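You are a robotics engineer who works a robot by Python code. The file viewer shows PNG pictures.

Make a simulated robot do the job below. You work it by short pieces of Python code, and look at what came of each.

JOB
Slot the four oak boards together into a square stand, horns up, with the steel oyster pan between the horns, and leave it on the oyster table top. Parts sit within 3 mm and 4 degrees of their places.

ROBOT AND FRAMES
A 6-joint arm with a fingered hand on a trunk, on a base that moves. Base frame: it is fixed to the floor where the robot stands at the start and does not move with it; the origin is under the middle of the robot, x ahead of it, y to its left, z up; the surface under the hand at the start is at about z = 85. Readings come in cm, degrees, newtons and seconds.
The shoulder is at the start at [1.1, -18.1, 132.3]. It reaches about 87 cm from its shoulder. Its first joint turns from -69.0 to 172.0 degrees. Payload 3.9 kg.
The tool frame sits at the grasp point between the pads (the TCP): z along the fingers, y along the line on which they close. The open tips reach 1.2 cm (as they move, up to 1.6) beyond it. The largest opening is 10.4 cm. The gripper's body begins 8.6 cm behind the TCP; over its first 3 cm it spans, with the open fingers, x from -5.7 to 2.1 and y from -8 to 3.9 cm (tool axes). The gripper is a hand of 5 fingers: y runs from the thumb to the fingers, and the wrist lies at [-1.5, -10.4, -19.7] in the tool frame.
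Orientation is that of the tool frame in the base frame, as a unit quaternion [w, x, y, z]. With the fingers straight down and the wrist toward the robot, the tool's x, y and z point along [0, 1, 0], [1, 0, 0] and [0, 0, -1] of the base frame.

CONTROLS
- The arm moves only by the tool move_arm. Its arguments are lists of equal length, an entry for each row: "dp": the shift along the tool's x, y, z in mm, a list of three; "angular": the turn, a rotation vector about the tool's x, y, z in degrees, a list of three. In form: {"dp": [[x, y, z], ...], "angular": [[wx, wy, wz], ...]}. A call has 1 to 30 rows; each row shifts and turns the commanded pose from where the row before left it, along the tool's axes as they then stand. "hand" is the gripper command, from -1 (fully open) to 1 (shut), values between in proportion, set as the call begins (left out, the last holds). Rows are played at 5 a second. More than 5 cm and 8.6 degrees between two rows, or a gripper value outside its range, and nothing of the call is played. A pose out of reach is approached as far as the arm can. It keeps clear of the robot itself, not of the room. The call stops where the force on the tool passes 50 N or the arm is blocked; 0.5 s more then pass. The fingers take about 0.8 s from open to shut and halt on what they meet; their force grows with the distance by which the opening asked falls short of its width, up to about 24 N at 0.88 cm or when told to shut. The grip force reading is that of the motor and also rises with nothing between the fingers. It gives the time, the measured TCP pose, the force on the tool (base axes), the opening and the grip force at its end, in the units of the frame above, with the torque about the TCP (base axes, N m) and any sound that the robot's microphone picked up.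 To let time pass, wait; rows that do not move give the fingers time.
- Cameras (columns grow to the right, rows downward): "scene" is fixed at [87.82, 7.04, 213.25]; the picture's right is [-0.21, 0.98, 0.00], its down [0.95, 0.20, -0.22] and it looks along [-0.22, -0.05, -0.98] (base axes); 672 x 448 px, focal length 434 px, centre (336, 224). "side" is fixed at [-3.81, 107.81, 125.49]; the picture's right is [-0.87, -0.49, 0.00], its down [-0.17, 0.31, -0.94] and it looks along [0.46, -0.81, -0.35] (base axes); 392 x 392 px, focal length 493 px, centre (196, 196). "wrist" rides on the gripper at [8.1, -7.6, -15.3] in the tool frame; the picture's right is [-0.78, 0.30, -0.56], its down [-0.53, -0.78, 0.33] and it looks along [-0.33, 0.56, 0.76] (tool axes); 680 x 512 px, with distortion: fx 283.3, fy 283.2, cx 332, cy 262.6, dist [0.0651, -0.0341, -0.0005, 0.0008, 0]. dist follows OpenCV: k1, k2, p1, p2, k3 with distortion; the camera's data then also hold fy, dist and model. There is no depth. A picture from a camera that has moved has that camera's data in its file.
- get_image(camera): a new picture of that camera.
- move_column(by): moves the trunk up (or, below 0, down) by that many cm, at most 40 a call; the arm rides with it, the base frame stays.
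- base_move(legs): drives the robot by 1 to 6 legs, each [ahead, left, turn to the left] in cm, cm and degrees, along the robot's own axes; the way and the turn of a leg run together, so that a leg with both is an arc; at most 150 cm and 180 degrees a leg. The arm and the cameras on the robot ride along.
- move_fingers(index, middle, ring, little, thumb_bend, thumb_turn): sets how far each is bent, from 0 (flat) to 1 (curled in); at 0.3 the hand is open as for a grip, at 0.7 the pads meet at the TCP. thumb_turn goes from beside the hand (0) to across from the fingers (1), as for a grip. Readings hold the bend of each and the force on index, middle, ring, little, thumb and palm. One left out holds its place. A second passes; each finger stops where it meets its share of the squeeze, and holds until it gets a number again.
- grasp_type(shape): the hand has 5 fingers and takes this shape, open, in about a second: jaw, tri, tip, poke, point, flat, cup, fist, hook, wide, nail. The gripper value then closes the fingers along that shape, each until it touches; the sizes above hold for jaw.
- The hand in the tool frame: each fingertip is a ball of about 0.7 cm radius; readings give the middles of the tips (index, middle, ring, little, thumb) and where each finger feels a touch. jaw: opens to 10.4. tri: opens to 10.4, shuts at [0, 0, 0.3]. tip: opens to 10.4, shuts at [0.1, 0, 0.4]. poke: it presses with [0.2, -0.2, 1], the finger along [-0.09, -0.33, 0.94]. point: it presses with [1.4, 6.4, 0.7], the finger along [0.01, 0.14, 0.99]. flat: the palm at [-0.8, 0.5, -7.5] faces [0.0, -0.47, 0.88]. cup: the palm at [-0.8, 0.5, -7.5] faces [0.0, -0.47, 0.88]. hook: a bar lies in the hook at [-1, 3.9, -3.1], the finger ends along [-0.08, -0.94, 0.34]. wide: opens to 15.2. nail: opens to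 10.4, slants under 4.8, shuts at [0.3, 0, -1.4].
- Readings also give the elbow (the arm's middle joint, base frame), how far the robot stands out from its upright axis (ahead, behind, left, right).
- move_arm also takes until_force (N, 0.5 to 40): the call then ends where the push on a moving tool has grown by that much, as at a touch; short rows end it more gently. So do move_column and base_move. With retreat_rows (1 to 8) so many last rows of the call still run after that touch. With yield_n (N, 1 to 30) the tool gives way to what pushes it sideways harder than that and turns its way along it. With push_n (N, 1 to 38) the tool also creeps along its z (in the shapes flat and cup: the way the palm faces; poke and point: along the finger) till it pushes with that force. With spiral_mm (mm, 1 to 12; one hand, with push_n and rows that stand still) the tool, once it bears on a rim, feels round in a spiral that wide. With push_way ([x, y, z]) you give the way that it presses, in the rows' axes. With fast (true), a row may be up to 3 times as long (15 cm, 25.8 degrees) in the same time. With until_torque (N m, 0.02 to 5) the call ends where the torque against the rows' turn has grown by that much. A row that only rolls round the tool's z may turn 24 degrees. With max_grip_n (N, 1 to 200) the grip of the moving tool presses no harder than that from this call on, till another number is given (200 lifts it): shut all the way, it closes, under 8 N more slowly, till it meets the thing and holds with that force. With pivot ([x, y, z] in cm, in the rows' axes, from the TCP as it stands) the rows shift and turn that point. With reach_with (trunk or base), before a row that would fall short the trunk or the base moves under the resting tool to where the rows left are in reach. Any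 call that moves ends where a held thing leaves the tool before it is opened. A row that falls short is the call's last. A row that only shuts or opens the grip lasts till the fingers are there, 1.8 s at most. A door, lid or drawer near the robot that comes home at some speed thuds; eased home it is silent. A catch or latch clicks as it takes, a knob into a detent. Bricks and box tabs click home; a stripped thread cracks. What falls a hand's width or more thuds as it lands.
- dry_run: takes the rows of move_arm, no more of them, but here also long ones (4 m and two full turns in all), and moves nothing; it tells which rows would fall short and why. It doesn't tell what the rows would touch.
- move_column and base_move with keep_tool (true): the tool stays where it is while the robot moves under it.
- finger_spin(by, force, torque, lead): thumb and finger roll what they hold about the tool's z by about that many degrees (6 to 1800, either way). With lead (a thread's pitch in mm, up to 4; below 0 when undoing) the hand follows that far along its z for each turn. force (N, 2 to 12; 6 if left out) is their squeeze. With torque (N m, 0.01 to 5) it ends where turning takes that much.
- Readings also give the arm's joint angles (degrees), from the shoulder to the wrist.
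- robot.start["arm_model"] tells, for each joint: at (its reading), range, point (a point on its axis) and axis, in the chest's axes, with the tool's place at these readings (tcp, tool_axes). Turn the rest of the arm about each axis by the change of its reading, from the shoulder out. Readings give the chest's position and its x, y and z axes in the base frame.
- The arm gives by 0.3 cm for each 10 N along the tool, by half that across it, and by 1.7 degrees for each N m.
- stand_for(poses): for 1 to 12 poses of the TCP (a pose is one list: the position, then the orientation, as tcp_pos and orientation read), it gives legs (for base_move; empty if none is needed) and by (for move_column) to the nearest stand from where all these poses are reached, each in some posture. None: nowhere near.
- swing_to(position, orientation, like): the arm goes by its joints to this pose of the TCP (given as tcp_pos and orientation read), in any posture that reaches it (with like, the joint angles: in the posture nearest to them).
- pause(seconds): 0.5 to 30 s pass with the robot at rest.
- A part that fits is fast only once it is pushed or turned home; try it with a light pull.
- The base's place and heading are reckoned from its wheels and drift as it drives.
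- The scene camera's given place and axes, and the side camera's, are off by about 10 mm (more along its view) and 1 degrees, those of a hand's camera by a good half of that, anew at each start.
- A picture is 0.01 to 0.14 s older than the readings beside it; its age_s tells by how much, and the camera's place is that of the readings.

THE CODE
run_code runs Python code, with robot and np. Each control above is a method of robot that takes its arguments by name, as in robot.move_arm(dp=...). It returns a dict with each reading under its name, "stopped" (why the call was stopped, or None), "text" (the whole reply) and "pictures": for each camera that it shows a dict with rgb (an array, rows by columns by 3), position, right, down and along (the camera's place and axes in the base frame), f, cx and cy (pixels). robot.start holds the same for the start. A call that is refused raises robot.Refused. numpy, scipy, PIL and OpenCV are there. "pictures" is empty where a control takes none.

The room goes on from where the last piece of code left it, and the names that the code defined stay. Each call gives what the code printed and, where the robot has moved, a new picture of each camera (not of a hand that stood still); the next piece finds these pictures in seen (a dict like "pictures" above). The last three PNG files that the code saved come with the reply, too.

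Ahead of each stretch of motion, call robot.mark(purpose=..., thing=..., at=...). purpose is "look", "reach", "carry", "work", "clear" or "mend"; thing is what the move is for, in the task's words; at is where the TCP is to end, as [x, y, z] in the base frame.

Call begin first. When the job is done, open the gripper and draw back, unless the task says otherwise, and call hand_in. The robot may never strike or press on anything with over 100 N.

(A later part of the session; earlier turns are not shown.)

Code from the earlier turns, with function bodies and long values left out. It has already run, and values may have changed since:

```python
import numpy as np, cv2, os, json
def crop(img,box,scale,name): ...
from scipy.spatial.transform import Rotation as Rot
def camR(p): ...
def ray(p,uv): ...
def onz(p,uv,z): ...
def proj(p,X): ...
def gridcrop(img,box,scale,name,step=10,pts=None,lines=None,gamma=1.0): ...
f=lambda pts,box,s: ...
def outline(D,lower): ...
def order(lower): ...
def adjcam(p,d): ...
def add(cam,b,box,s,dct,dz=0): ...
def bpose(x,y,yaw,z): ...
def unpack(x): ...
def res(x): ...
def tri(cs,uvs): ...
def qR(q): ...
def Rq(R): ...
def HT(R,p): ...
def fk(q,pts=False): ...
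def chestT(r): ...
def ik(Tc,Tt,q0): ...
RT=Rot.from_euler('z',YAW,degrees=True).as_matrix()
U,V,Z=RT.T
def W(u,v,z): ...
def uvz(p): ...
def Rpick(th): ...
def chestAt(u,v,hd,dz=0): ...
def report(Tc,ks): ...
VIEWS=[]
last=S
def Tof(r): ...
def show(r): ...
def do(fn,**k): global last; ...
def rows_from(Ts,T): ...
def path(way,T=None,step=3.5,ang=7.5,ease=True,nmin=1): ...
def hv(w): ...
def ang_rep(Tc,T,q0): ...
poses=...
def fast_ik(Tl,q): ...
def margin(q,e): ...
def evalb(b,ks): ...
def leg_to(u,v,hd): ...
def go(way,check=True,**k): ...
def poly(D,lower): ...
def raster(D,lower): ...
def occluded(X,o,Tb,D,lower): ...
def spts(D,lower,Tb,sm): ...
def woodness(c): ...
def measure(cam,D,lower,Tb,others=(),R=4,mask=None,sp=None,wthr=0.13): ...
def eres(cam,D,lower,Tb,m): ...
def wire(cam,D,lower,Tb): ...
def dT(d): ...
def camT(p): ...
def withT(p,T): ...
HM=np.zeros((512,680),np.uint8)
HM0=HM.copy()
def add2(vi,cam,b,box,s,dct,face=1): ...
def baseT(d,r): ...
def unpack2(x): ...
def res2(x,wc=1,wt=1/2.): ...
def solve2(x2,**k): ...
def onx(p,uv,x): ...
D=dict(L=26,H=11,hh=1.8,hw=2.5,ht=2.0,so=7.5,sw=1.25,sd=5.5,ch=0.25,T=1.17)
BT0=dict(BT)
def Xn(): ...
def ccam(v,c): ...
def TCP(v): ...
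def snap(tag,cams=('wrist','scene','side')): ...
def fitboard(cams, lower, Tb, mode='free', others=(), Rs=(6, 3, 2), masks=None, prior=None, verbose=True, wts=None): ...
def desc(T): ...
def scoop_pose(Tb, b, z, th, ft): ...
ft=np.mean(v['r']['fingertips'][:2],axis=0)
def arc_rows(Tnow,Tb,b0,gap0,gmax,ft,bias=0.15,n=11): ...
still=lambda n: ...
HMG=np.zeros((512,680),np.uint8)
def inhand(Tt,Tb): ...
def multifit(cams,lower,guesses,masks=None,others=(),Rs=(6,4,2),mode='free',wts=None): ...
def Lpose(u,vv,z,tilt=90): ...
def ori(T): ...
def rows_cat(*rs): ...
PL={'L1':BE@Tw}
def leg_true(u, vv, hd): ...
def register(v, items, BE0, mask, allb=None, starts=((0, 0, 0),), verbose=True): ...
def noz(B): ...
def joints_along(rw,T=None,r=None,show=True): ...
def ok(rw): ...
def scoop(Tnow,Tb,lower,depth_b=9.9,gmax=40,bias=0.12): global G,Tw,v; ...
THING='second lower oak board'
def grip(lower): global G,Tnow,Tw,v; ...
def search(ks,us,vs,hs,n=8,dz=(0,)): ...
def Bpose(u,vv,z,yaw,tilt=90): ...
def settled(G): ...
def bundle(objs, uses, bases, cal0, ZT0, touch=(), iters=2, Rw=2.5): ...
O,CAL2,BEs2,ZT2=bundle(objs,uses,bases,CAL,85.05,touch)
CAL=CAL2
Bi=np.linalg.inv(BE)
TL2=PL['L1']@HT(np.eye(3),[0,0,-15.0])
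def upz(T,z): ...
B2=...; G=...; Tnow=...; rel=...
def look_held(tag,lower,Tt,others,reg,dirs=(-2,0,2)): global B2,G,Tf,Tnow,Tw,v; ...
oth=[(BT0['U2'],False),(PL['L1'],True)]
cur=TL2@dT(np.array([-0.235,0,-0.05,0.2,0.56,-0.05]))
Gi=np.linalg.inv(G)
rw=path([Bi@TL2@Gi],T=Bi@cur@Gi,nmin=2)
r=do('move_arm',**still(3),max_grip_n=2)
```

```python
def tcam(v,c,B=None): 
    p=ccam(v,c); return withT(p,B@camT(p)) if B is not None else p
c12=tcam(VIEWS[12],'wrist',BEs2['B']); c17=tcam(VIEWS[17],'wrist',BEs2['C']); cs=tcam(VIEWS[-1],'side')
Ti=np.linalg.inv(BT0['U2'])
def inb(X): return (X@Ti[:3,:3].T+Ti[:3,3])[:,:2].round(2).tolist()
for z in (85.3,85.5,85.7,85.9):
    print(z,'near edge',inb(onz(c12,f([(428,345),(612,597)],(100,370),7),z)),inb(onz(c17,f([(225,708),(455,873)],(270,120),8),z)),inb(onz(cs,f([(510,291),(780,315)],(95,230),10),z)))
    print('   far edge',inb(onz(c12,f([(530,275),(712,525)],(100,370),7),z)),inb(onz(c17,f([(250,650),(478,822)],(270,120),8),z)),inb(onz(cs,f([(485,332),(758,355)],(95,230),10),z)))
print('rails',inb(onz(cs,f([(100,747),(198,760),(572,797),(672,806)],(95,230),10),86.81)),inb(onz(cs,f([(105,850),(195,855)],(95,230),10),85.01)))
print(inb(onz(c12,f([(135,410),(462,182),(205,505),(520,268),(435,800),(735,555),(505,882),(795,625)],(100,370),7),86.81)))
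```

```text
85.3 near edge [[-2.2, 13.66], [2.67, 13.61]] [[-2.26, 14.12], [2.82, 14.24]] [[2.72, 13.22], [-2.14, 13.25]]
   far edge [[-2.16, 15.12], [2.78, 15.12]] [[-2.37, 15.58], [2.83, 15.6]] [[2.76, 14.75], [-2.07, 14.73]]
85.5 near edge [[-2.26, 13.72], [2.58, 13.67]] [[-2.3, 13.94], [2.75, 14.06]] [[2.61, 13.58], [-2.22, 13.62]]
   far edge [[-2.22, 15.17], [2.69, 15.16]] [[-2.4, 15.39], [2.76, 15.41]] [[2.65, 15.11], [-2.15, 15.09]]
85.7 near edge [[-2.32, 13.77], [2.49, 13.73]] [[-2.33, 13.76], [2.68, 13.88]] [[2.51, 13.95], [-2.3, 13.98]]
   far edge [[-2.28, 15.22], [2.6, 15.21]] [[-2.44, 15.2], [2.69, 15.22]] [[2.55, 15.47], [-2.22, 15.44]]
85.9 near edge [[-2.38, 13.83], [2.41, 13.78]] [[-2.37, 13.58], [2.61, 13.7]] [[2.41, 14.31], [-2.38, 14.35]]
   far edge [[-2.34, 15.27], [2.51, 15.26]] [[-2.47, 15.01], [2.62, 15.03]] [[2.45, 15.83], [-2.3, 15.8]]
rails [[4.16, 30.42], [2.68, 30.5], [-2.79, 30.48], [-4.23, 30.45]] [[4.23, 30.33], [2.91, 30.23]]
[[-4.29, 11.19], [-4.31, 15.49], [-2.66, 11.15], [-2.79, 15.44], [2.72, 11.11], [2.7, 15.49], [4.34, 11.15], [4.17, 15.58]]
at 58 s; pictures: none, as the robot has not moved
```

```python
vv=VIEWS[3]; ct=withT(vv['wrist'],Xn()@CAL['wrist'])
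for xx in (1.6,1.7,1.8): print(xx,onx(ct,f([(590,215),(473,330)],(240,200),5),xx).round(2).tolist())
print('tips',onx(ct,f([(455,437)],(240,200),5),1.0).round(2),onx(ct,f([(552,497)],(240,200),5),-0.93).round(2))
IDXF=[((2.42,0.43),(3.35,-0.7),0.64),((3.35,-0.7),(4.35,-2.75),0.76)]
MIDF=[((2.41,0.44),(3.82,-0.66),0.66),((3.82,-0.66),(5.1,-2.8),0.73)]
def segd(p,a,b):
    t=np.clip((p-a)@(b-a)/((b-a)@(b-a)),0,1); return np.linalg.norm(p-a-t*(b-a))
def clear(bt,h,th,roll=0,detail=False):
    s,c=np.sin(np.radians(th)),np.cos(np.radians(th)); out={}
    for nm,F,dh in (('i',IDXF,-roll/2),('m',MIDF,roll/2)):
        for k,(a,b,r) in enumerate(F):
            P=[np.array([bt+(p[0]-2.415)*s-(p[1]-0.435)*c,h+dh-(p[0]-2.415)*c-(p[1]-0.435)*s]) for p in (a,b)]
            out[nm+'tab%d'%k]=min(P[0][1],P[1][1])-r
            out[nm+'bar%d'%k]=min(segd(np.array([13.8,0.6]),*P),segd(np.array([15.2,0.6]),*P),*[p[1]-0.6 for p in P if 13.8<p[0]<15.2],9)-r
            out[nm+'brd%d'%k]=min(segd(np.array([11,1.8]),*P),*[1.8-p[1] for p in P if p[0]<11],*[p[0]-11 for p in P if p[1]>1.8],9)-r
    out['thumb']=h+4.93*c+0.12*s-0.7-3.0
    return out if detail else min(out.values())
print({k:round(a,2) for k,a in clear(9.95,0.95,45,0,True).items()})
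for roll in (0,0.15,0.3):
    print('roll',roll)
    for bt in (12,11.6,11.2,10.8,10.4,10.1,9.9,9.7):
        best=max((clear(bt,h,th,roll),h,th) for h in np.arange(0.65,1.5,0.025) for th in range(42,62))
        print(bt,np.round(best,2),[ (th,round(max(clear(bt,h,th,roll) for h in np.arange(0.65,1.5,0.025)),2)) for th in (46,48,50,52,54)])
```

```text
1.6 [[1.6, 4.47, -2.68], [1.6, 3.47, -0.53]]
1.7 [[1.7, 4.29, -2.87], [1.7, 3.31, -0.75]]
1.8 [[1.8, 4.12, -3.06], [1.8, 3.15, -0.97]]
tips [[1.   2.28 0.11]] [[-0.93  2.54  0.44]]
{'itab0': np.float64(0.31), 'ibar0': np.float64(1.8), 'ibrd0': np.float64(0.11), 'itab1': np.float64(0.33), 'ibar1': np.float64(0.48), 'ibrd1': np.float64(0.06), 'mtab0': np.float64(0.07), 'mbar0': np.float64(1.43), 'mbrd0': np.float64(0.19), 'mtab1': np.float64(0.0), 'mbar1': np.float64(-0.1), 'mbrd1': np.float64(0.56), 'thumb': np.float64(0.82)}
roll 0
12 [ 0.36  1.48 59.  ] [(46, np.float64(-0.04)), (48, np.float64(0.02)), (50, np.float64(0.08)), (52, np.float64(0.14)), (54, np.float64(0.21))]
11.6 [ 0.17  1.23 58.  ] [(46, np.float64(0.02)), (48, np.float64(0.04)), (50, np.float64(0.07)), (52, np.float64(0.1)), (54, np.float64(0.12))]
11.2 [ 0.12  1.05 57.  ] [(46, np.float64(-0.08)), (48, np.float64(-0.04)), (50, np.float64(-0.0)), (52, np.float64(0.04)), (54, np.float64(0.08))]
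10.8 [ 0.15  0.93 55.  ] [(46, np.float64(-0.04)), (48, np.float64(-0.0)), (50, np.float64(0.04)), (52, np.float64(0.08)), (54, np.float64(0.13))]
10.4 [ 0.14  0.85 53.  ] [(46, np.float64(-0.01)), (48, np.float64(0.03)), (50, np.float64(0.07)), (52, np.float64(0.11)), (54, np.float64(0.13))]
10.1 [ 0.09  0.83 52.  ] [(46, np.float64(0.0)), (48, np.float64(0.05)), (50, np.float64(0.08)), (52, np.float64(0.09)), (54, np.float64(0.07))]
9.9 [3.0e-02 8.3e-01 5.0e+01] [(46, np.float64(-0.01)), (48, np.float64(0.02)), (50, np.float64(0.03)), (52, np.float64(0.02)), (54, np.float64(0.02))]
9.7 [-1.0e-02  7.5e-01  5.1e+01] [(46, np.float64(-0.02)), (48, np.float64(-0.02)), (50, np.float64(-0.02)), (52, np.float64(-0.02)), (54, np.float64(-0.03))]
roll 0.15
12 [ 0.37  1.45 59.  ] [(46, np.float64(0.03)), (48, np.float64(0.09)), (50, np.float64(0.16)), (52, np.float64(0.22)), (54, np.float64(0.28))]
11.6 [ 0.16  1.15 58.  ] [(46, np.float64(0.02)), (48, np.float64(0.04)), (50, np.float64(0.07)), (52, np.float64(0.1)), (54, np.float64(0.12))]
11.2 [ 0.12  0.98 56.  ] [(46, np.float64(-0.08)), (48, np.float64(-0.04)), (50, np.float64(-0.0)), (52, np.float64(0.04)), (54, np.float64(0.08))]
10.8 [ 0.15  0.9  54.  ] [(46, np.float64(-0.04)), (48, np.float64(0.01)), (50, np.float64(0.06)), (52, np.float64(0.1)), (54, np.float64(0.15))]
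10.4 [ 0.17  0.9  52.  ] [(46, np.float64(0.02)), (48, np.float64(0.07)), (50, np.float64(0.12)), (52, np.float64(0.17)), (54, np.float64(0.16))]
10.1 [ 0.15  0.88 50.  ] [(46, np.float64(0.05)), (48, np.float64(0.12)), (50, np.float64(0.15)), (52, np.float64(0.13)), (54, np.float64(0.1))]
9.9 [ 0.1   0.85 49.  ] [(46, np.float64(0.06)), (48, np.float64(0.09)), (50, np.float64(0.09)), (52, np.float64(0.07)), (54, np.float64(0.04))]
9.7 [ 0.06  0.78 50.  ] [(46, np.float64(0.05)), (48, np.float64(0.05)), (50, np.float64(0.06)), (52, np.float64(0.02)), (54, np.float64(-0.01))]
roll 0.3
12 [ 0.37  1.38 58.  ] [(46, np.float64(0.11)), (48, np.float64(0.17)), (50, np.float64(0.23)), (52, np.float64(0.29)), (54, np.float64(0.35))]
11.6 [ 0.16  1.08 57.  ] [(46, np.float64(0.02)), (48, np.float64(0.04)), (50, np.float64(0.07)), (52, np.float64(0.1)), (54, np.float64(0.12))]
11.2 [ 0.1  0.9 55. ] [(46, np.float64(-0.08)), (48, np.float64(-0.04)), (50, np.float64(-0.0)), (52, np.float64(0.04)), (54, np.float64(0.08))]
10.8 [ 0.09  0.9  52.  ] [(46, np.float64(-0.04)), (48, np.float64(0.01)), (50, np.float64(0.06)), (52, np.float64(0.09)), (54, np.float64(0.09))]
10.4 [ 0.09  0.9  52.  ] [(46, np.float64(0.02)), (48, np.float64(0.07)), (50, np.float64(0.09)), (52, np.float64(0.09)), (54, np.float64(0.09))]
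10.1 [ 0.09  0.9  52.  ] [(46, np.float64(0.05)), (48, np.float64(0.09)), (50, np.float64(0.09)), (52, np.float64(0.09)), (54, np.float64(0.08))]
9.9 [ 0.09  0.9  50.  ] [(46, np.float64(0.08)), (48, np.float64(0.09)), (50, np.float64(0.09)), (52, np.float64(0.07)), (54, np.float64(0.04))]
9.7 [ 0.09  0.9  47.  ] [(46, np.float64(0.09)), (48, np.float64(0.09)), (50, np.float64(0.06)), (52, np.float64(0.02)), (54, np.float64(-0.01))]
at 58 s; pictures: none, as the robot has not moved
```

```python
BE=noz(B2); Bi=np.linalg.inv(BE); Tb=Bi@BT0['U2']
up=upz(Tnow,3.0); up[:3,3]+=V*0.5
up2=HT(Tb[:3,:3]@RT.T@Rpick(84),Tnow[:3,3]+W(-0.5,4,5.8))
m1=HT(Tb[:3,:3]@RT.T@Rpick(70),Bi[:3,:3]@W(51.2,17,98.5)+Bi[:3,3])
A0=scoop_pose(Tb,13.0,90.6,57,ft)
rw=rows_cat(still(2),path([up,up2,m1,A0],T=Tnow,step=2.8,ang=6)); print(joints_along(rw)[:,[2,4]].round(0).T)
if ok(rw):
    r=do('move_arm',**rw,hand=hv(5.0),max_grip_n=200)
    v=snap('U2pre'); Tnow=TCP(v)
    BE=noz(register(v,[(BT0['U2'],False)],BE,HM0,allb=[(BT0['U2'],False)])); Bi=np.linalg.inv(BE)
    for k in ('L1','L2'):
        Tf,ms=fitboard([ccam(v,'scene'),ccam(v,'side')],True,PL[k],'flat',others=[(PL[j],True) for j in PL if j!=k],Rs=(4,2),prior=[2,2,0.02,10]); print(k,rel(Tf,PL[k]))
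```

```text
q min [  26.   16.    3.   16. -108. -112.] max [ 71.  62.  81.  88. -96. -59.] end [  41.   16.   64.   16. -103.  -64.]
[[  22.   22.   11.    3.   57.   68.   73.   77.   80.   81.   80.   78.
    75.   70.   66.   64.]
 [ -99.  -99.  -99.  -98.  -97.  -96.  -96.  -98. -101. -105. -107. -108.
  -108. -107. -105. -103.]]
stop: None | t 62.9 uvz [51.07 27.99 92.06] F [1.4, 0.0, 0.9] M [-0.01, 0.02, -0.02] gap 5.0 grip 0.1 ff [0.0, 0.1, 0.0, 0.1, 0.0, 0.0] q [40.9, 16.1, 0.0, 63.0, 15.6, -102.7, -63.9]
register inliers 195 of 214 med 0.08 shift [ 0.15 -0.03 -0.12] yaw -1.82 z -0.12
fit n [50, 59] med [np.float64(0.16), np.float64(0.11)] sd [0.03  0.02  0.02  0.126]
L1 off (a,up,c) [-0.02 -0.02 -0.01] rot [0.   0.02 0.  ] top c -0.01
fit n [118, 101] med [np.float64(0.11), np.float64(0.11)] sd [0.016 0.011 0.012 0.076]
L2 off (a,up,c) [-0.    0.02 -0.04] rot [-0.   -0.11 -0.  ] top c -0.04
at 63 s; pictures: scene, wrist, side
```

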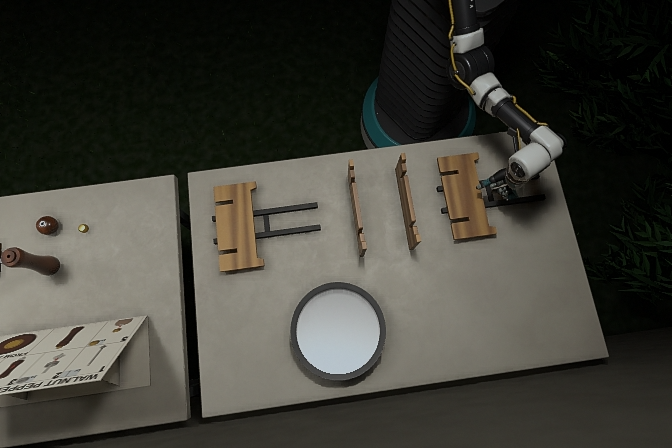

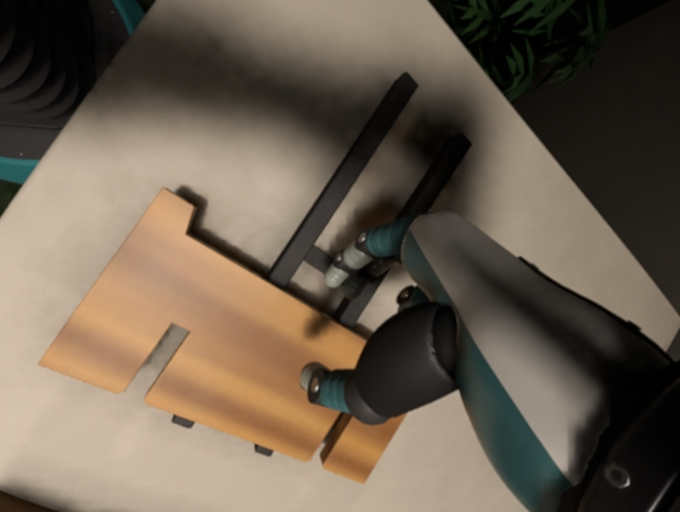

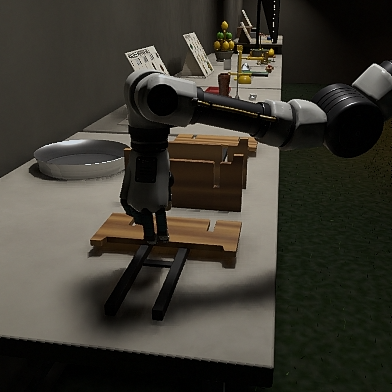

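```python
THING='first upper oak board'
ftU=np.array([0.035,2.5,0.435])
def upose(Tb,b,h,th,roll,ft):
    R=Rot.from_rotvec(-Tb[:3,1]*np.radians(roll)).as_matrix()@Tb[:3,:3]@RT.T@Rpick(th); p=Tb[:3,3]+b*Tb[:3,1]; p[2]=Tb[2,3]-2.4+h
    return HT(R,p-R@ft)
Tb,ms=multifit([ccam(v,'wrist')],False,[Bi@BT0['U2']],[HM0],mode='flat'); print(desc(BE@Tb))
robot.mark(purpose='reach',thing=THING,at=[float(a) for a in upose(Tb,9.9,0.85,49,3.6,ftU)[:3,3]])
rw=path([upose(Tb,12.3,2.6,56.5,1,ftU),upose(Tb,12.0,1.3,56,1.5,ftU)],T=Tnow,step=1.0)
if ok(rw):
    r=do('move_arm',**rw,hand=hv(3.6),until_force=2.5); print([l for l in r['text'].split('\n') if 'touch' in l],r['fingertips'])
    v=snap('U2entry'); Tnow=TCP(v); ftU=np.mean(r['fingertips'][:2],axis=0)
    Tb,ms=multifit([ccam(v,'wrist')],False,[Tb],[HM],mode='flat'); print(desc(BE@Tb),'tip in board',(np.linalg.inv(Tb)@Tnow@np.r_[ftU,1]).round(2))
    gridcrop(v['wrist']['rgb'],(240,200,480,440),4,'c.png',20,gamma=0.6)
```

```text
fit n [210] med [np.float64(0.08)] sd [0.003 0.004 0.006 0.021]
inliers 190
uvz [51.12 15.14 87.53] rot [0.   0.   0.12]
stop: None | t 65.8 uvz [51.15 26.9  88.02] F [-0.2, -0.3, 0.0] M [-0.02, 0.01, 0.0] gap 3.48 grip 0.0 ff [0.0, 0.0, 0.0, 0.0, 0.1, 0.1] q [38.5, 16.2, 0.0, 59.1, 14.8, -95.9, -65.7]
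[] [[0.93, 2.47, 0.39], [-0.87, 2.45, 0.44], [-2.52, -0.71, -5.46], [-3.59, -0.77, -6.06], [-0.03, -2.64, 0.32]]
fit n [229] med [np.float64(0.13)] sd [0.003 0.004 0.004 0.02 ]
inliers 197
uvz [51.24 15.1  87.54] rot [0.   0.   0.08] tip in board [-0.02 12.01 -1.15  1.  ]
at 66 s; pictures: scene, wrist, side, c.png
```

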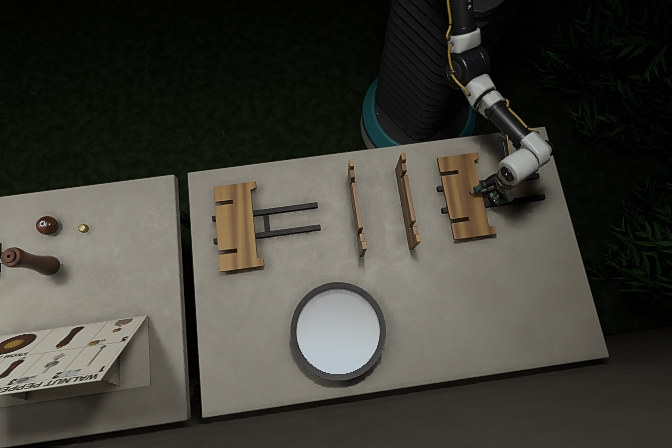

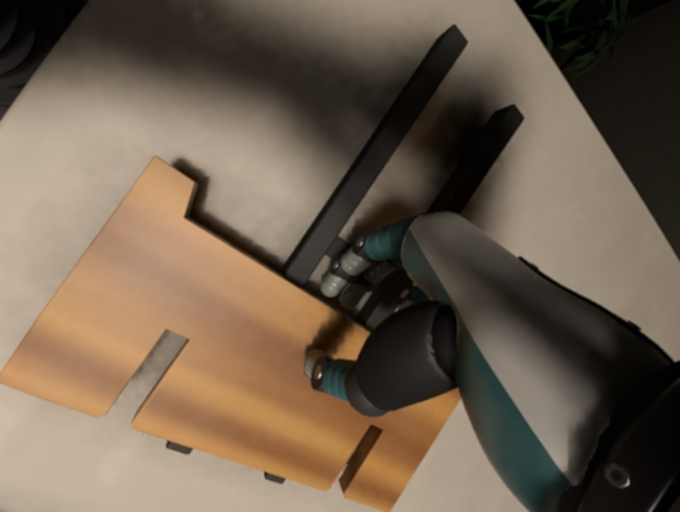

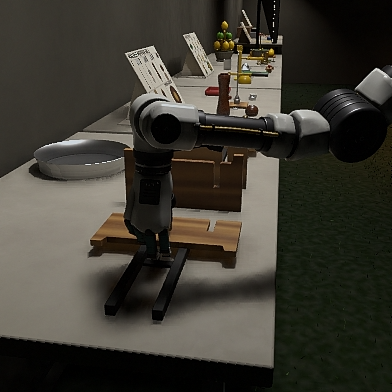

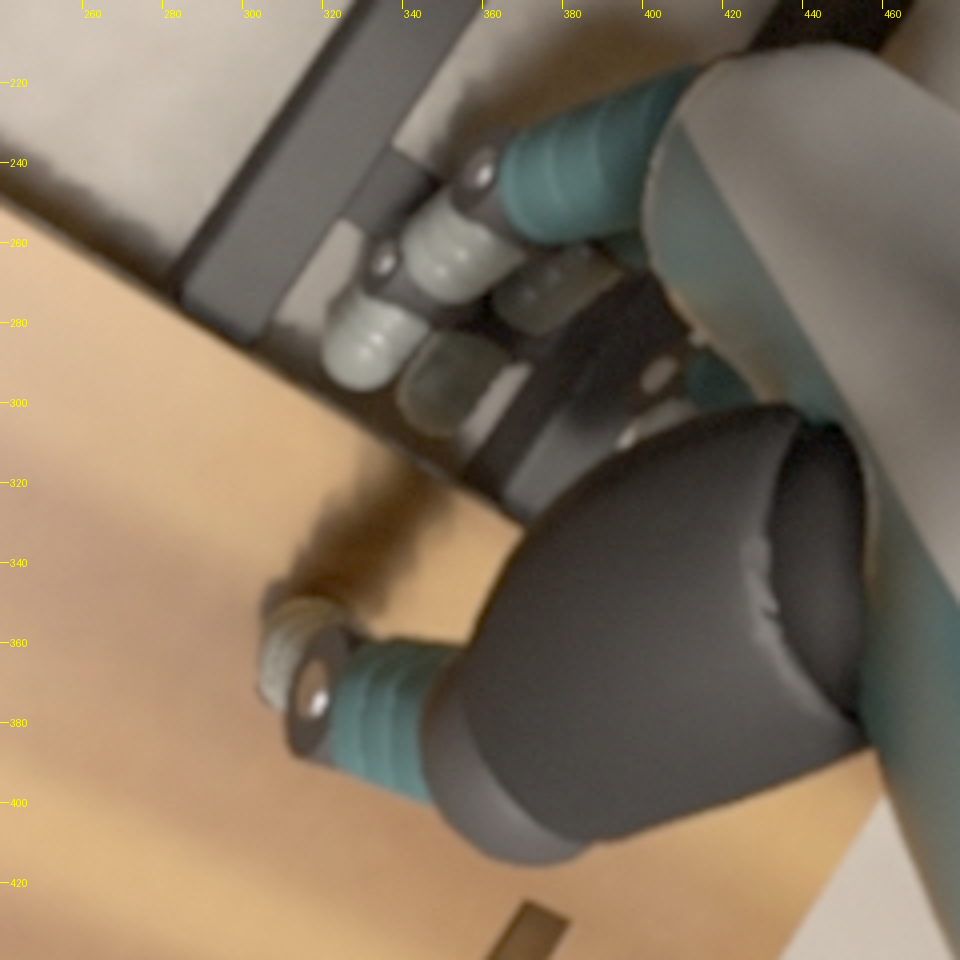

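```python
for vi,k,B_ in ((4,'L1',BEs2['A']),(13,'L2',BEs2['B'])):
    vv=VIEWS[vi]; T_,_=fitboard([ccam(vv,'wrist')],True,np.linalg.inv(B_)@BT0[k],'flat',masks=[HM],verbose=False); print((np.linalg.inv(T_)@TCP(vv)@np.r_[ft,1]).round(2))
def under_rows(Tb,Tnow,ft):
    return path([upose(Tb,11.6,1.1,56,2,ft),upose(Tb,11.2,0.97,55.5,2.5,ft),upose(Tb,10.8,0.89,54,3.2,ft),upose(Tb,10.35,0.87,51.5,3.8,ft),upose(Tb,9.9,0.86,49,4,ft)],T=Tnow,step=0.45,ang=2.6,ease=False)
rw=under_rows(Tb,Tnow,ftU); print(len(rw['dp']))
if ok(rw):
    r=do('move_arm',**rw); print([l for l in r['text'].split('\n') if 'touch' in l])
    v=snap('U2under'); Tnow=TCP(v)
    Tb2,ms=multifit([ccam(v,'wrist')],False,[Tb,Tb@HT(np.eye(3),[0,-0.4,0])],[HM]); print(desc(BE@Tb2),'tip in board',(np.linalg.inv(Tb2)@Tnow@np.r_[ftU,1]).round(2))
```

```text
[ 0.1  12.41 -1.45  1.  ]
[-0.14 12.45 -1.48  1.  ]
5
stop: None | t 67.3 uvz [51.15 24.79 87.85] F [0.1, 1.1, -0.8] M [-0.03, -0.01, 0.01] gap 3.53 grip 0.0 ff [1.1, 0.1, 0.0, 0.0, 0.0, 0.0] q [36.7, 15.0, 0.0, 60.0, 6.4, -95.2, -65.5]
['touch: [[0.97, 2.69, -1.01], -, -, -, -]']
fit n [211] med [np.float64(0.12)] sd [0.003 0.005 0.006 0.103 0.032 0.029]
inliers 188
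uvz [51.26 15.12 87.58] rot [ 0.07 -0.04  0.45] tip in board [ 0.12  9.83 -1.52  1.  ]
at 67 s; pictures: scene, wrist, side
```

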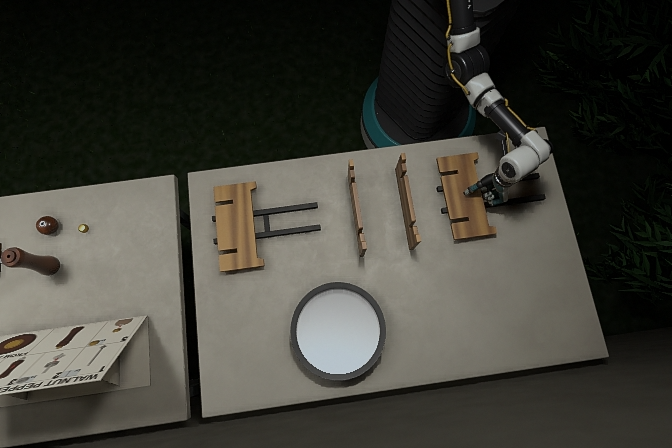

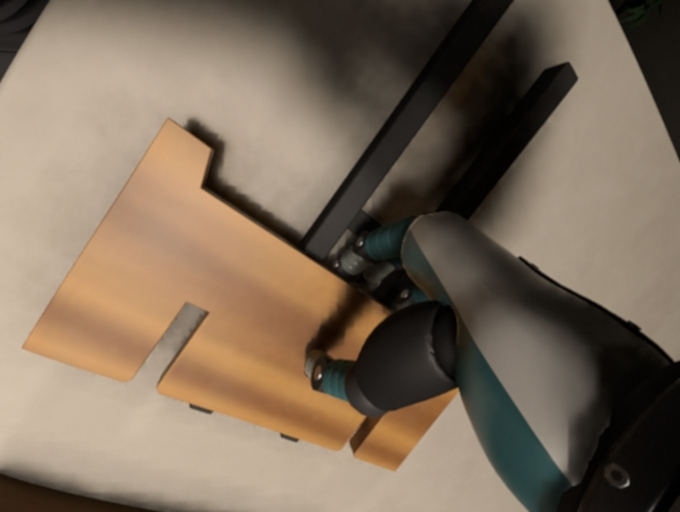

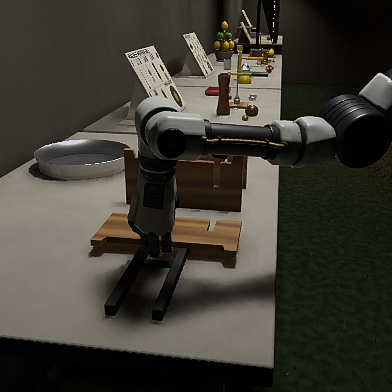

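```python
def uarc(Tb,Tnow,b0,ft,gmax=42,bias=0.08,n=11):
    w=np.ones(n); w[0]=w[-1]=0.4; w[1]=w[-2]=0.8; s=np.cumsum(w)/w.sum(); out=[]; r=0.62
    for a in s:
        g=np.radians(gmax*a); th=49-4*a; bc=b0-r*(g+np.radians(49-th))
        out.append(upose(Tb,bc*np.cos(g)+r*np.sin(g)-bias*a,1.8+bc*np.sin(g)-r*np.cos(g)-0.2*max(0,1-5*a),th,4*max(0,1-2.5*a),ft))
    return rows_from(out,Tnow),out[-1]
def flatten(T):
    return HT(Rot.from_euler('z',np.arctan2(T[1,0],T[0,0])).as_matrix(),T[:3,3])
Tb=flatten(Tb2)
rw,Te=uarc(Tb,Tnow,9.83,ftU); joints_along(rw)
robot.mark(purpose='work',thing=THING,at=[float(a) for a in Te[:3,3]])
if ok(rw):
    r=do('move_arm',**rw); print([l for l in r['text'].split('\n') if 'touch' in l])
    v=snap('U2tilt'); Tnow=TCP(v)
    gs=[Tb@HT(np.eye(3),[0,-0.1,-0.6])@dT(np.array([0,0,0,42+a,0,0.]))@HT(np.eye(3),[0,0,0.6]) for a in (-2,0,2)]
    Tw,ms=multifit([ccam(v,'wrist')],False,gs,[HM]); tb=(np.linalg.inv(Tw)@Tnow@np.r_[ftU,1]); print(desc(BE@Tw),'tip in board',tb.round(2))
    if abs(tb[1]-9.35)<0.4 and abs(tb[2]+1.25)<0.3: grip(False)
    gridcrop(v['wrist']['rgb'],(0,100,520,512),2,'c.png',20,lines=wire(ccam(v,'wrist'),D,False,Tw))
```

```text
q min [  37.   15.   59.    6. -108.  -68.] max [ 41.  18.  63.   7. -96. -66.] end [  41.   18.   63.    6. -108.  -68.]
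stop: None | t 69.9 uvz [51.32 22.34 94.65] F [-0.6, -0.3, -1.7] M [-0.04, 0.04, -0.01] gap 3.59 grip 0.0 ff [0.7, 0.3, 0.0, 0.1, 0.1, 0.0] q [40.8, 17.8, 0.0, 63.8, 6.5, -108.0, -68.3]
['touch: [[0.84, 1.91, 0.39], -, -, -, -]']
fit n [170] med [np.float64(0.16)] sd [0.012 0.036 0.014 0.083 0.059 0.058]
inliers 146
uvz [51.23 14.34 87.01] rot [40.18  0.18  1.1 ] tip in board [ 0.16  9.72 -0.94  1.  ]
at 70 s; pictures: scene, wrist, side, c.png
```

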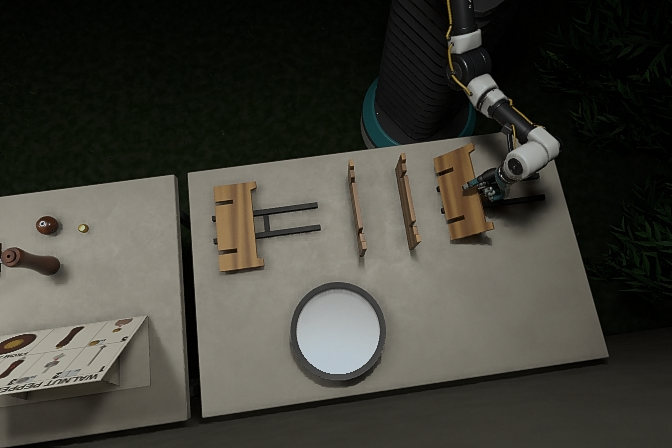

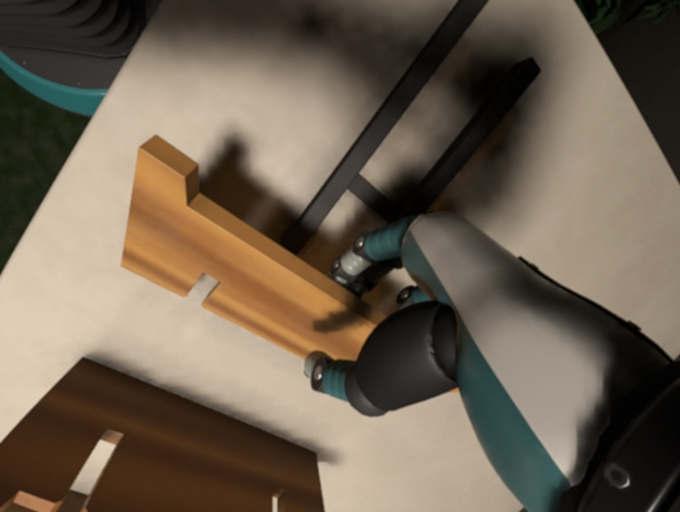

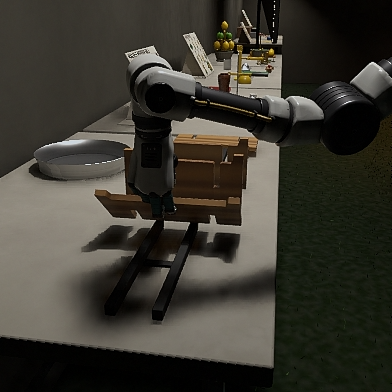

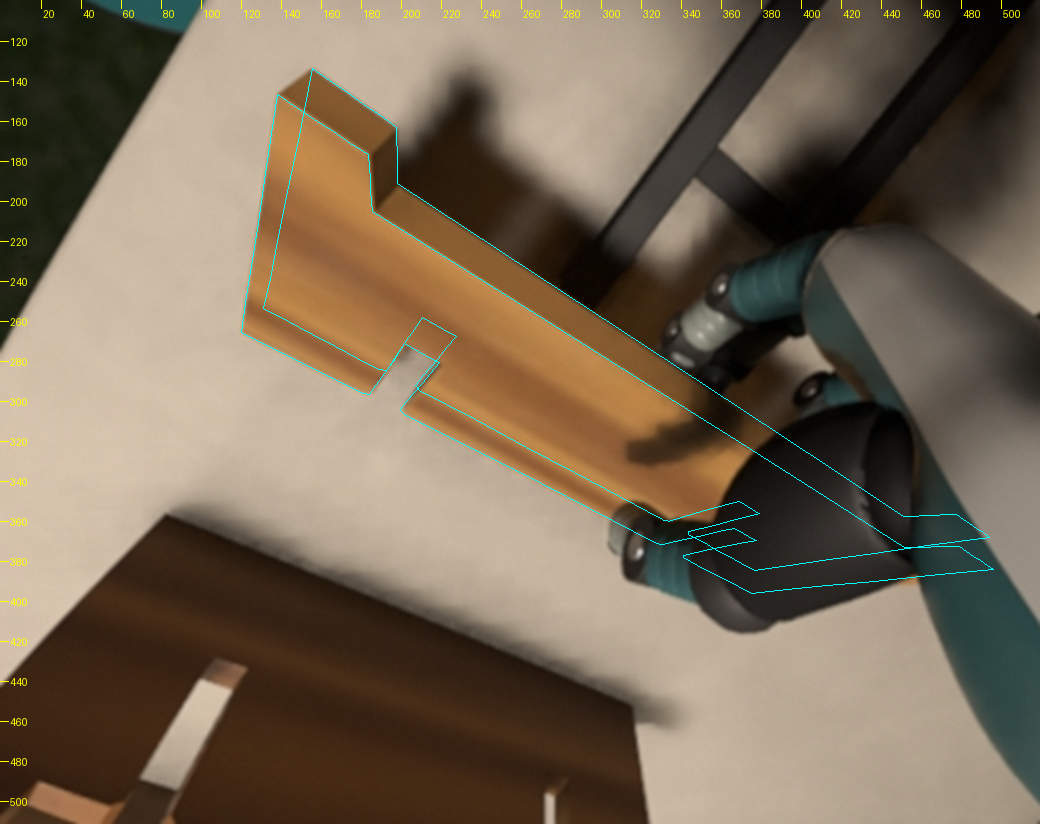

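```python
grip(False)
Tf,ms=multifit([tcam(v,'scene'),tcam(v,'side'),tcam(v,'wrist',BE)],False,[BE@Tw],[None,None,HMG],others=[(PL[k],True) for k in PL]); print(desc(Tf)); G=inhand(Tnow,Bi@Tf)
Tf,ms=multifit([tcam(v,'scene'),tcam(v,'side')],False,[Tf],others=[(PL[k],True) for k in PL]); print(desc(Tf)); inhand(Tnow,Bi@Tf)
gridcrop(v['wrist']['rgb'],(100,110,480,420),3.2,'c.png',20,lines=wire(ccam(v,'wrist'),D,False,Tnow@G))
```

```text
stop: None | t 72.5 uvz [51.28 22.3  94.63] F [-0.1, 0.3, -0.3] M [0.05, 0.04, 0.02] gap 1.8 grip 24.0 ff [9.6, 9.1, 0.0, 0.1, 17.2, 0.1] q [40.9, 17.7, 0.0, 63.4, 6.1, -108.1, -68.4]
['touch: [[0.78, 1.67, 0.35], [-0.95, 1.79, 0.13], -, -, [0.11, 0.47, 0.03]]']
fit n [171] med [np.float64(0.15)] sd [0.012 0.034 0.013 0.075 0.057 0.055]
inliers 145
in hand: top middle [ 0.15  1.46 -1.  ] rot(tool xyz) [ 4.17 -0.26  1.06]
fit n [114, 208, 169] med [np.float64(0.27), np.float64(0.25), np.float64(0.22)] sd [0.007 0.011 0.007 0.043 0.044 0.057]
inliers 363
uvz [51.34 14.32 87.37] rot [41.57 -0.71  0.08]
in hand: top middle [ 0.01  1.18 -1.42] rot(tool xyz) [3.46 0.05 1.17]
fit n [114, 220] med [np.float64(0.11), np.float64(0.12)] sd [0.014 0.021 0.012 0.074 0.058 0.125]
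inliers 305
uvz [51.19 14.31 87.37] rot [41.6  -0.58  0.52]
in hand: top middle [ 0.24  1.18 -1.42] rot(tool xyz) [ 3.44 -0.3   0.89]
at 72 s; pictures: scene, wrist, side, c.png
```

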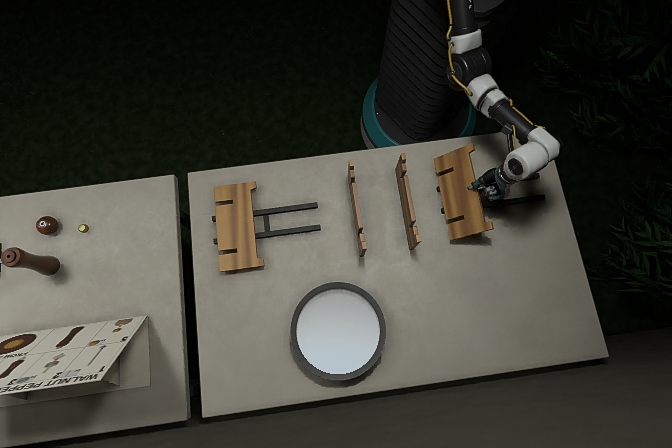

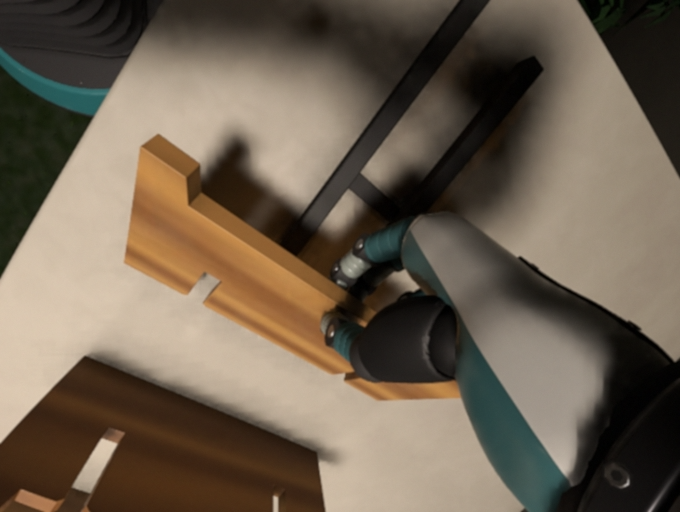

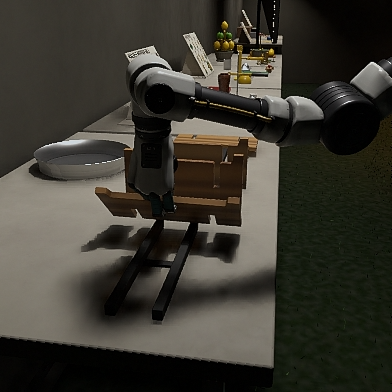

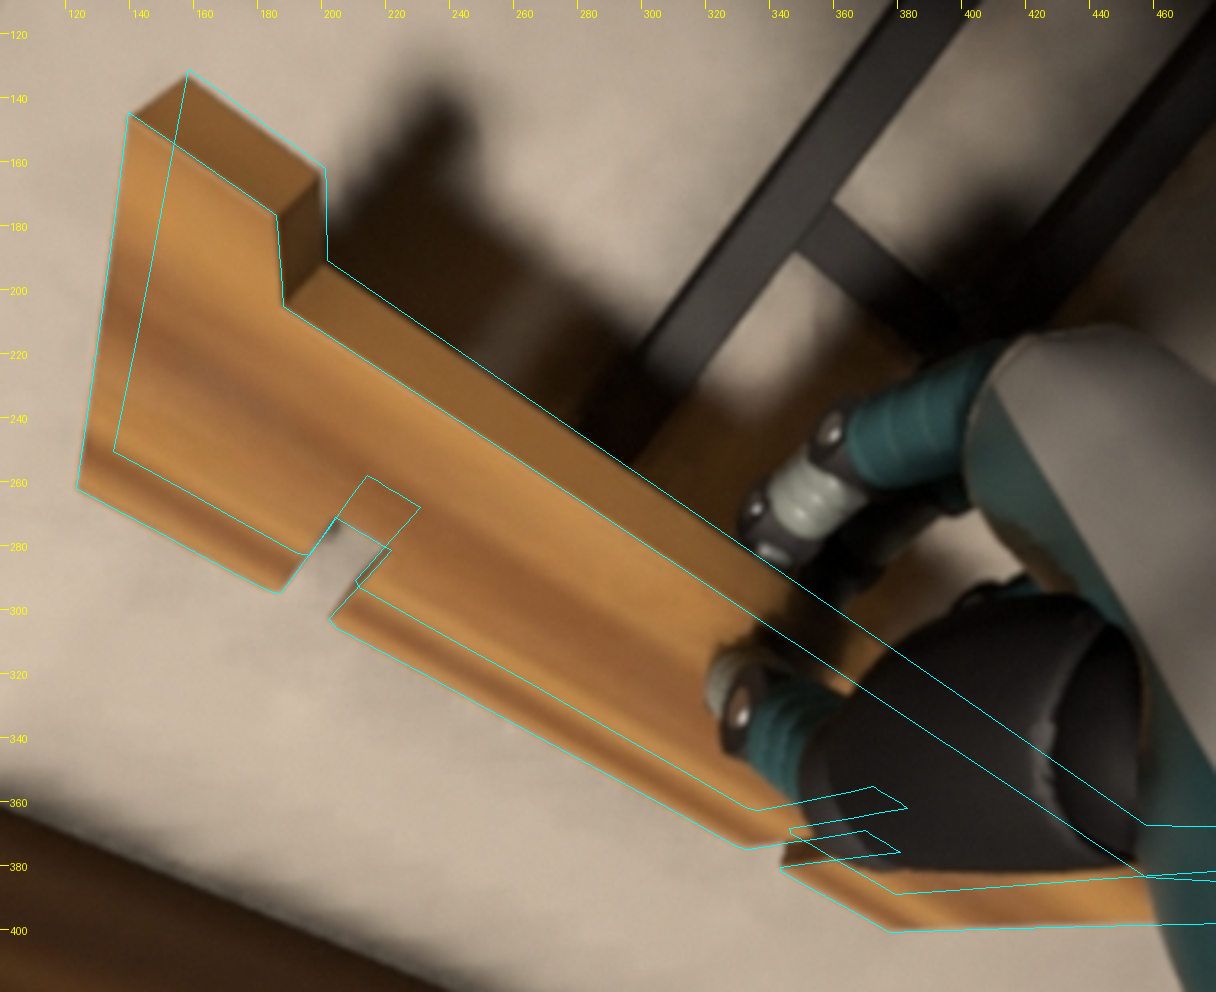

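```python
HMG_big=HMG.copy()
def handmask(img):
    core=np.zeros((512,680),np.uint8)
    cv2.fillPoly(core,[np.array([(318,290),(330,250),(360,222),(440,203),(530,252),(680,350),(680,512),(520,512),(452,402),(452,378),(372,378),(350,362),(320,348),(314,325)],np.int32)],1)
    im=img.astype(float); dark=((woodness(im)<0.11)&(im.sum(-1)<200))|(im[...,2]>im[...,0])
    m=(dark&(HMG_big>0)).astype(np.uint8); m=cv2.morphologyEx(m,cv2.MORPH_OPEN,np.ones((5,5),np.uint8))
    return cv2.dilate(m,np.ones((9,9),np.uint8))|core
HMG=handmask(v['wrist']['rgb'])
T_,ms=multifit([ccam(v,'wrist')],False,[Tnow@G],[HMG]); inhand(Tnow,T_)
SC=PL['L1']@HT(np.eye(3),[0,0,-7.5])   # middle of the stand, axes of L1
RUb=Rot.from_euler('y',-90,degrees=True).as_matrix()
TUf=SC@HT(RUb,[7.5,0,0]); TUn=SC@HT(RUb,[-7.5,0,0]); print(ori(TUf),ori(TUn))
Gi=np.linalg.inv(G); Tw=Tnow@G
w1=Tw.copy(); w1[:3,3]+=W(0,3.0,2.0); w1=w1@dT(np.array([0,0,0,16,0,0.]))
way=[w1@Gi,Bi@Bpose(54,20,95,-5,84)@Gi,Bi@Bpose(57.5,13,99.6,-45)@Gi,Bi@upz(TUf@HT(np.eye(3),[-4,0,0]),14.4)@Gi,Bi@upz(TUf,12.6)@Gi]
rw=path(way,T=Tnow,step=2.2,ang=6.5); print(len(rw['dp'])); print(joints_along(rw).round(0).T); print(ok(rw))
def minclear(rw,T,G,lower,obst):
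    P=poly(D,lower); Q=np.vstack([np.linspace(P[i],P[(i+1)%len(P)],14) for i in range(len(P))]); Q=np.c_[Q,0*Q[:,0],1+0*Q[:,0]]; out=[]
    for dp,an in zip(rw['dp'],rw['angular']):
        T=T@dT(np.r_[np.array(dp)/10,an]); X=Q@(BE@T@G).T; d=9
        for To,lo in obst:
            Po=poly(D,lo); Qo=np.vstack([np.linspace(Po[i],Po[(i+1)%len(Po)],20) for i in range(len(Po))]); Xo=np.c_[Qo,0*Qo[:,0],1+0*Qo[:,0]]@To.T
            d=min(d,np.linalg.norm(X[:,None,:3]-Xo[None,:,:3],axis=2).min())
        out.append((round(d,1),round(X[:,2].min(),1)))
    return np.array(out).T
print(minclear(rw,Tnow,G,False,[(PL[k],True) for k in PL]))
```

```text
fit n [225] med [np.float64(0.14)] sd [0.006 0.018 0.006 0.047 0.035 0.055]
inliers 187
in hand: top middle [ 0.02  1.24 -1.38] rot(tool xyz) [ 3.57 -0.02  0.99]
uvz [59.63 -4.98 85.01] yaw -70.37 pitch(a up) 0.00 lean(b toward c) 0.00 uvz [44.63 -4.94 85.01] yaw -70.37 pitch(a up) 0.00 lean(b toward c) 0.00
25
q min [  -6.   19.   66.    9. -112.  -68.] max [ 41.  86. 100.  68. -48.  29.] end [  8.  72.  84.  59. -62.  25.]
[[  41.   40.   39.   38.   36.   35.   34.   32.   29.   27.   25.   22.
    19.   15.   10.    4.   -6.   -2.    4.    8.   12.   12.   12.   12.
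     8.]
 [  19.   21.   25.   29.   32.   37.   41.   45.   49.   52.   54.   58.
    62.   66.   71.   76.   86.   82.   77.   73.   69.   69.   70.   70.
    72.]
 [  66.   69.   74.   78.   81.   83.   85.   86.   87.   90.   92.   94.
    96.   98.   99.  100.   99.   97.   95.   92.   91.   90.   87.   83.
    84.]
 [   9.   16.   26.   35.   42.   49.   56.   62.   67.   68.   67.   66.
    66.   65.   64.   64.   66.   64.   61.   58.   55.   54.   56.   57.
    59.]
 [-109. -111. -112. -111. -109. -105. -101.  -95.  -89.  -85.  -81.  -78.
   -73.  -69.  -63.  -58.  -48.  -52.  -59.  -64.  -68.  -69.  -67.  -66.
   -62.]
 [ -68.  -66.  -64.  -59.  -52.  -46.  -41.  -37.  -32.  -26.  -19.  -12.
    -4.    4.   12.   20.   29.   29.   27.   26.   27.   29.   26.   23.
    25.]]
NOT OK: would fall short: row 18, 19, 20, 21, 22, 24 (row 18: the arm can't take that pose from this posture; short by 2.1 cm and 4.0 degrees; the last pose is in reach with the trunk moved by -25.0 cm; with reach_with the robot looks for a place from which the rows are in reach)
False
[[ 9.   9.   9.   9.   9.   9.   9.   9.   9.   9.   8.8  6.7  4.5  2.6
   1.7  2.1  2.7  3.4  3.6  3.6  3.3  3.5  3.   2.2  2. ]
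 [87.5 88.1 88.9 89.6 90.5 91.5 92.6 93.7 94.8 95.7 96.6 97.5 98.4 99.
  99.5 99.6 99.6 99.6 99.6 99.5 99.5 99.4 98.8 98.  97.6]]
at 72 s; pictures: scene, wrist, side
```

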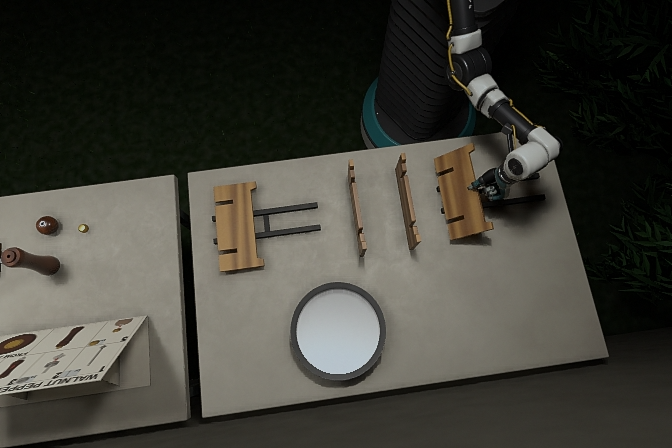

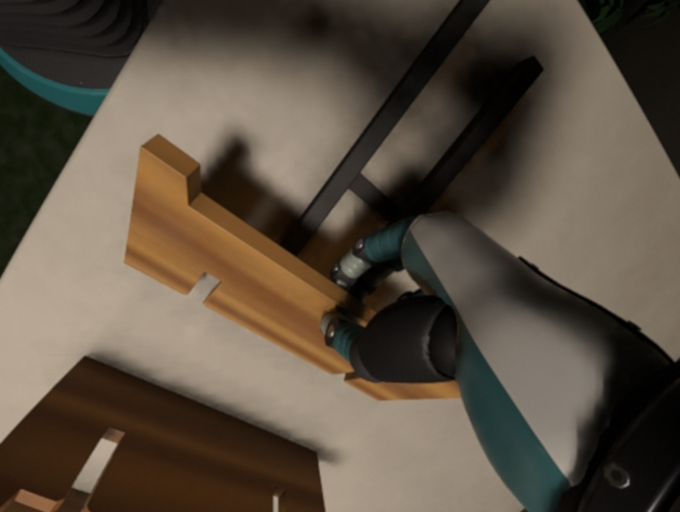

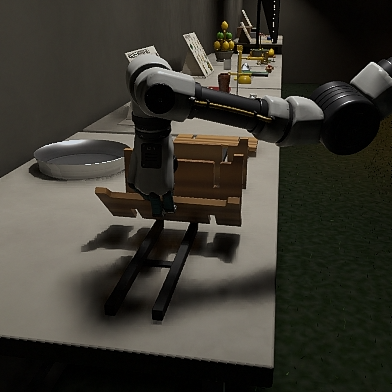

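```python
def margin(q,e):
    if e>0.1: return -50-e
    return min(q[1]-2,(60-q[1])/1.5,(q[3]-35)/1.5,138-q[3],115-abs(q[5]),abs(q[5])-25,160-abs(q[4]),168-abs(q[6]))
poses.update(pUf=TUf@Gi,pUfh=upz(TUf,13.5)@Gi,pUn=TUn@Gi,pUnh=upz(TUn,12.5)@Gi,U1pre=upose(BT0['U1'],12,1.3,56,0,ftU),U1=upose(BT0['U1'],9.9,0.9,49,4,ftU),U1up=upose(BT0['U1'],7.3,7.5,45,0,ftU))
search(['U1pre','U1','U1up','pUn','pUnh','pUf','pUfh'],[-12,-9,-6,-3,0],[-4,0,4,8,12],[36,41,46,51])
print(); search(['pUn','pUnh','pUf','pUfh'],[-15,-11,-7,-3],[4,10,16,22],[30,36,42,48])
```

```text
(1.3, (-6, 4, 46, 0), array([ 5.,  4.,  1.,  5.,  4., 13., 15.]))
(0.2, (-12, -4, 51, 0), array([ 5.,  8.,  6.,  0.,  1., 10., 11.]))
(-0.3, (-9, 0, 51, 0), array([ 4.,  3., -0.,  6.,  7., 14., 17.]))
(-0.3, (-9, 4, 51, 0), array([ 1.,  2., -0., 17.,  5., 21., 21.]))
(-0.4, (-3, 8, 41, 0), array([ 7.,  5.,  3.,  5., -0., 12., 14.]))
(-2.3, (-9, 0, 46, 0), array([ 6.,  9.,  7., -2., -2.,  7.,  9.]))
(-2.7, (-6, 8, 46, 0), array([-3.,  4.,  2., 13., -0., 20., 20.]))
(-3.6, (-9, -4, 51, 0), array([ 5.,  4.,  1., -3., -4.,  8., 10.]))

(15.5, (-11, 16, 36, 0), array([21., 16., 16., 18.]))
(15.3, (-15, 10, 42, 0), array([17., 16., 15., 18.]))
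(14.6, (-11, 22, 30, 0), array([23., 19., 15., 17.]))
(14.2, (-15, 16, 36, 0), array([19., 20., 14., 16.]))
(13.3, (-15, 4, 48, 0), array([14., 13., 16., 19.]))
(12.5, (-11, 10, 42, 0), array([17., 13., 16., 19.]))
(11.7, (-7, 22, 30, 0), array([21., 12., 16., 19.]))
(11.2, (-15, 10, 48, 0), array([19., 11., 23., 20.]))
at 72 s; pictures: none, as the robot has not moved
```

```python
def basetrue():
    x,y,h=last['robot x, y, heading']; return BE@HT(Rot.from_euler('z',h,degrees=True).as_matrix(),[x,y,0])
def baseat(u,vv,h): return HT(Rot.from_euler('z',h,degrees=True).as_matrix(),W(u,vv,0))
Dst=(-7,4.5,47.5)
M=basetrue()@np.linalg.inv(baseat(*Dst))
Tend=M@upz(TUf@HT(np.eye(3),[0,0,1.5]),15.0); print(ori(Tend))
way=[w1@Gi,Bi@Bpose(52,23,94,0,84)@Gi,Bi@Tend@Gi]
rw=path(way,T=Tnow,step=2.2,ang=6.5); print(len(rw['dp'])); print(joints_along(rw)[:,4].round(0)); print(minclear(rw,Tnow,G,False,[(PL[k],True) for k in PL]))
robot.mark(purpose='carry',thing=THING,at=[float(a) for a in (TUf@Gi)[:3,3]])
if ok(rw):
    r=do('move_arm',**rw)
    v=snap('U2lift'); Tnow=TCP(v); HMG=handmask(v['wrist']['rgb'])
    Tw,ms=multifit([ccam(v,'wrist')],False,[Tnow@dT(np.array([0,0,0,a,0,0.]))@G for a in (-3,0,3)],[HMG]); G=inhand(Tnow,Tw); print(ori(BE@Tw))
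```

```text
uvz [ 52.82  28.25 100.01] yaw -65.59 pitch(a up) 0.00 lean(b toward c) 0.00
20
q min [  23.   19.   66.    5. -112.  -68.] max [ 41.  47. 109.  67. -85.  25.] end [  30.   22.  108.    5. -101.   25.]
[-109. -111. -112. -111. -109. -105. -100.  -94.  -89.  -86.  -85.  -85.
  -86.  -87.  -90.  -93.  -96.  -99. -100. -101.]
[[  9.    9.    9.    9.    9.    9.    9.    9.    9.    9.    9.    9.
    9.    9.    9.    9.    9.    9.    9.    9. ]
 [ 87.5  88.1  88.9  89.6  90.4  91.4  92.3  93.4  94.3  94.9  95.6  96.3
   97.   97.6  98.2  98.7  99.2  99.6  99.9 100. ]]
stop: None | t 77.0 uvz [ 51.48  29.53 109.84] F [-0.2, 0.7, -2.5] M [-0.01, 0.04, 0.01] gap 1.74 grip 24.4 ff [8.8, 8.8, 0.0, 0.0, 17.6, 0.0] q [30.4, 21.7, 0.0, 108.0, 4.3, -101.0, 24.4]
fit n [231] med [np.float64(0.15)] sd [0.008 0.018 0.007 0.052 0.041 0.068]
inliers 189
in hand: top middle [-0.02  1.14 -1.27] rot(tool xyz) [ 3.83 -0.03  2.41]
uvz [ 52.57  28.24 100.17] yaw -66.90 pitch(a up) 0.13 lean(b toward c) -0.31
at 77 s; pictures: scene, wrist, side
```

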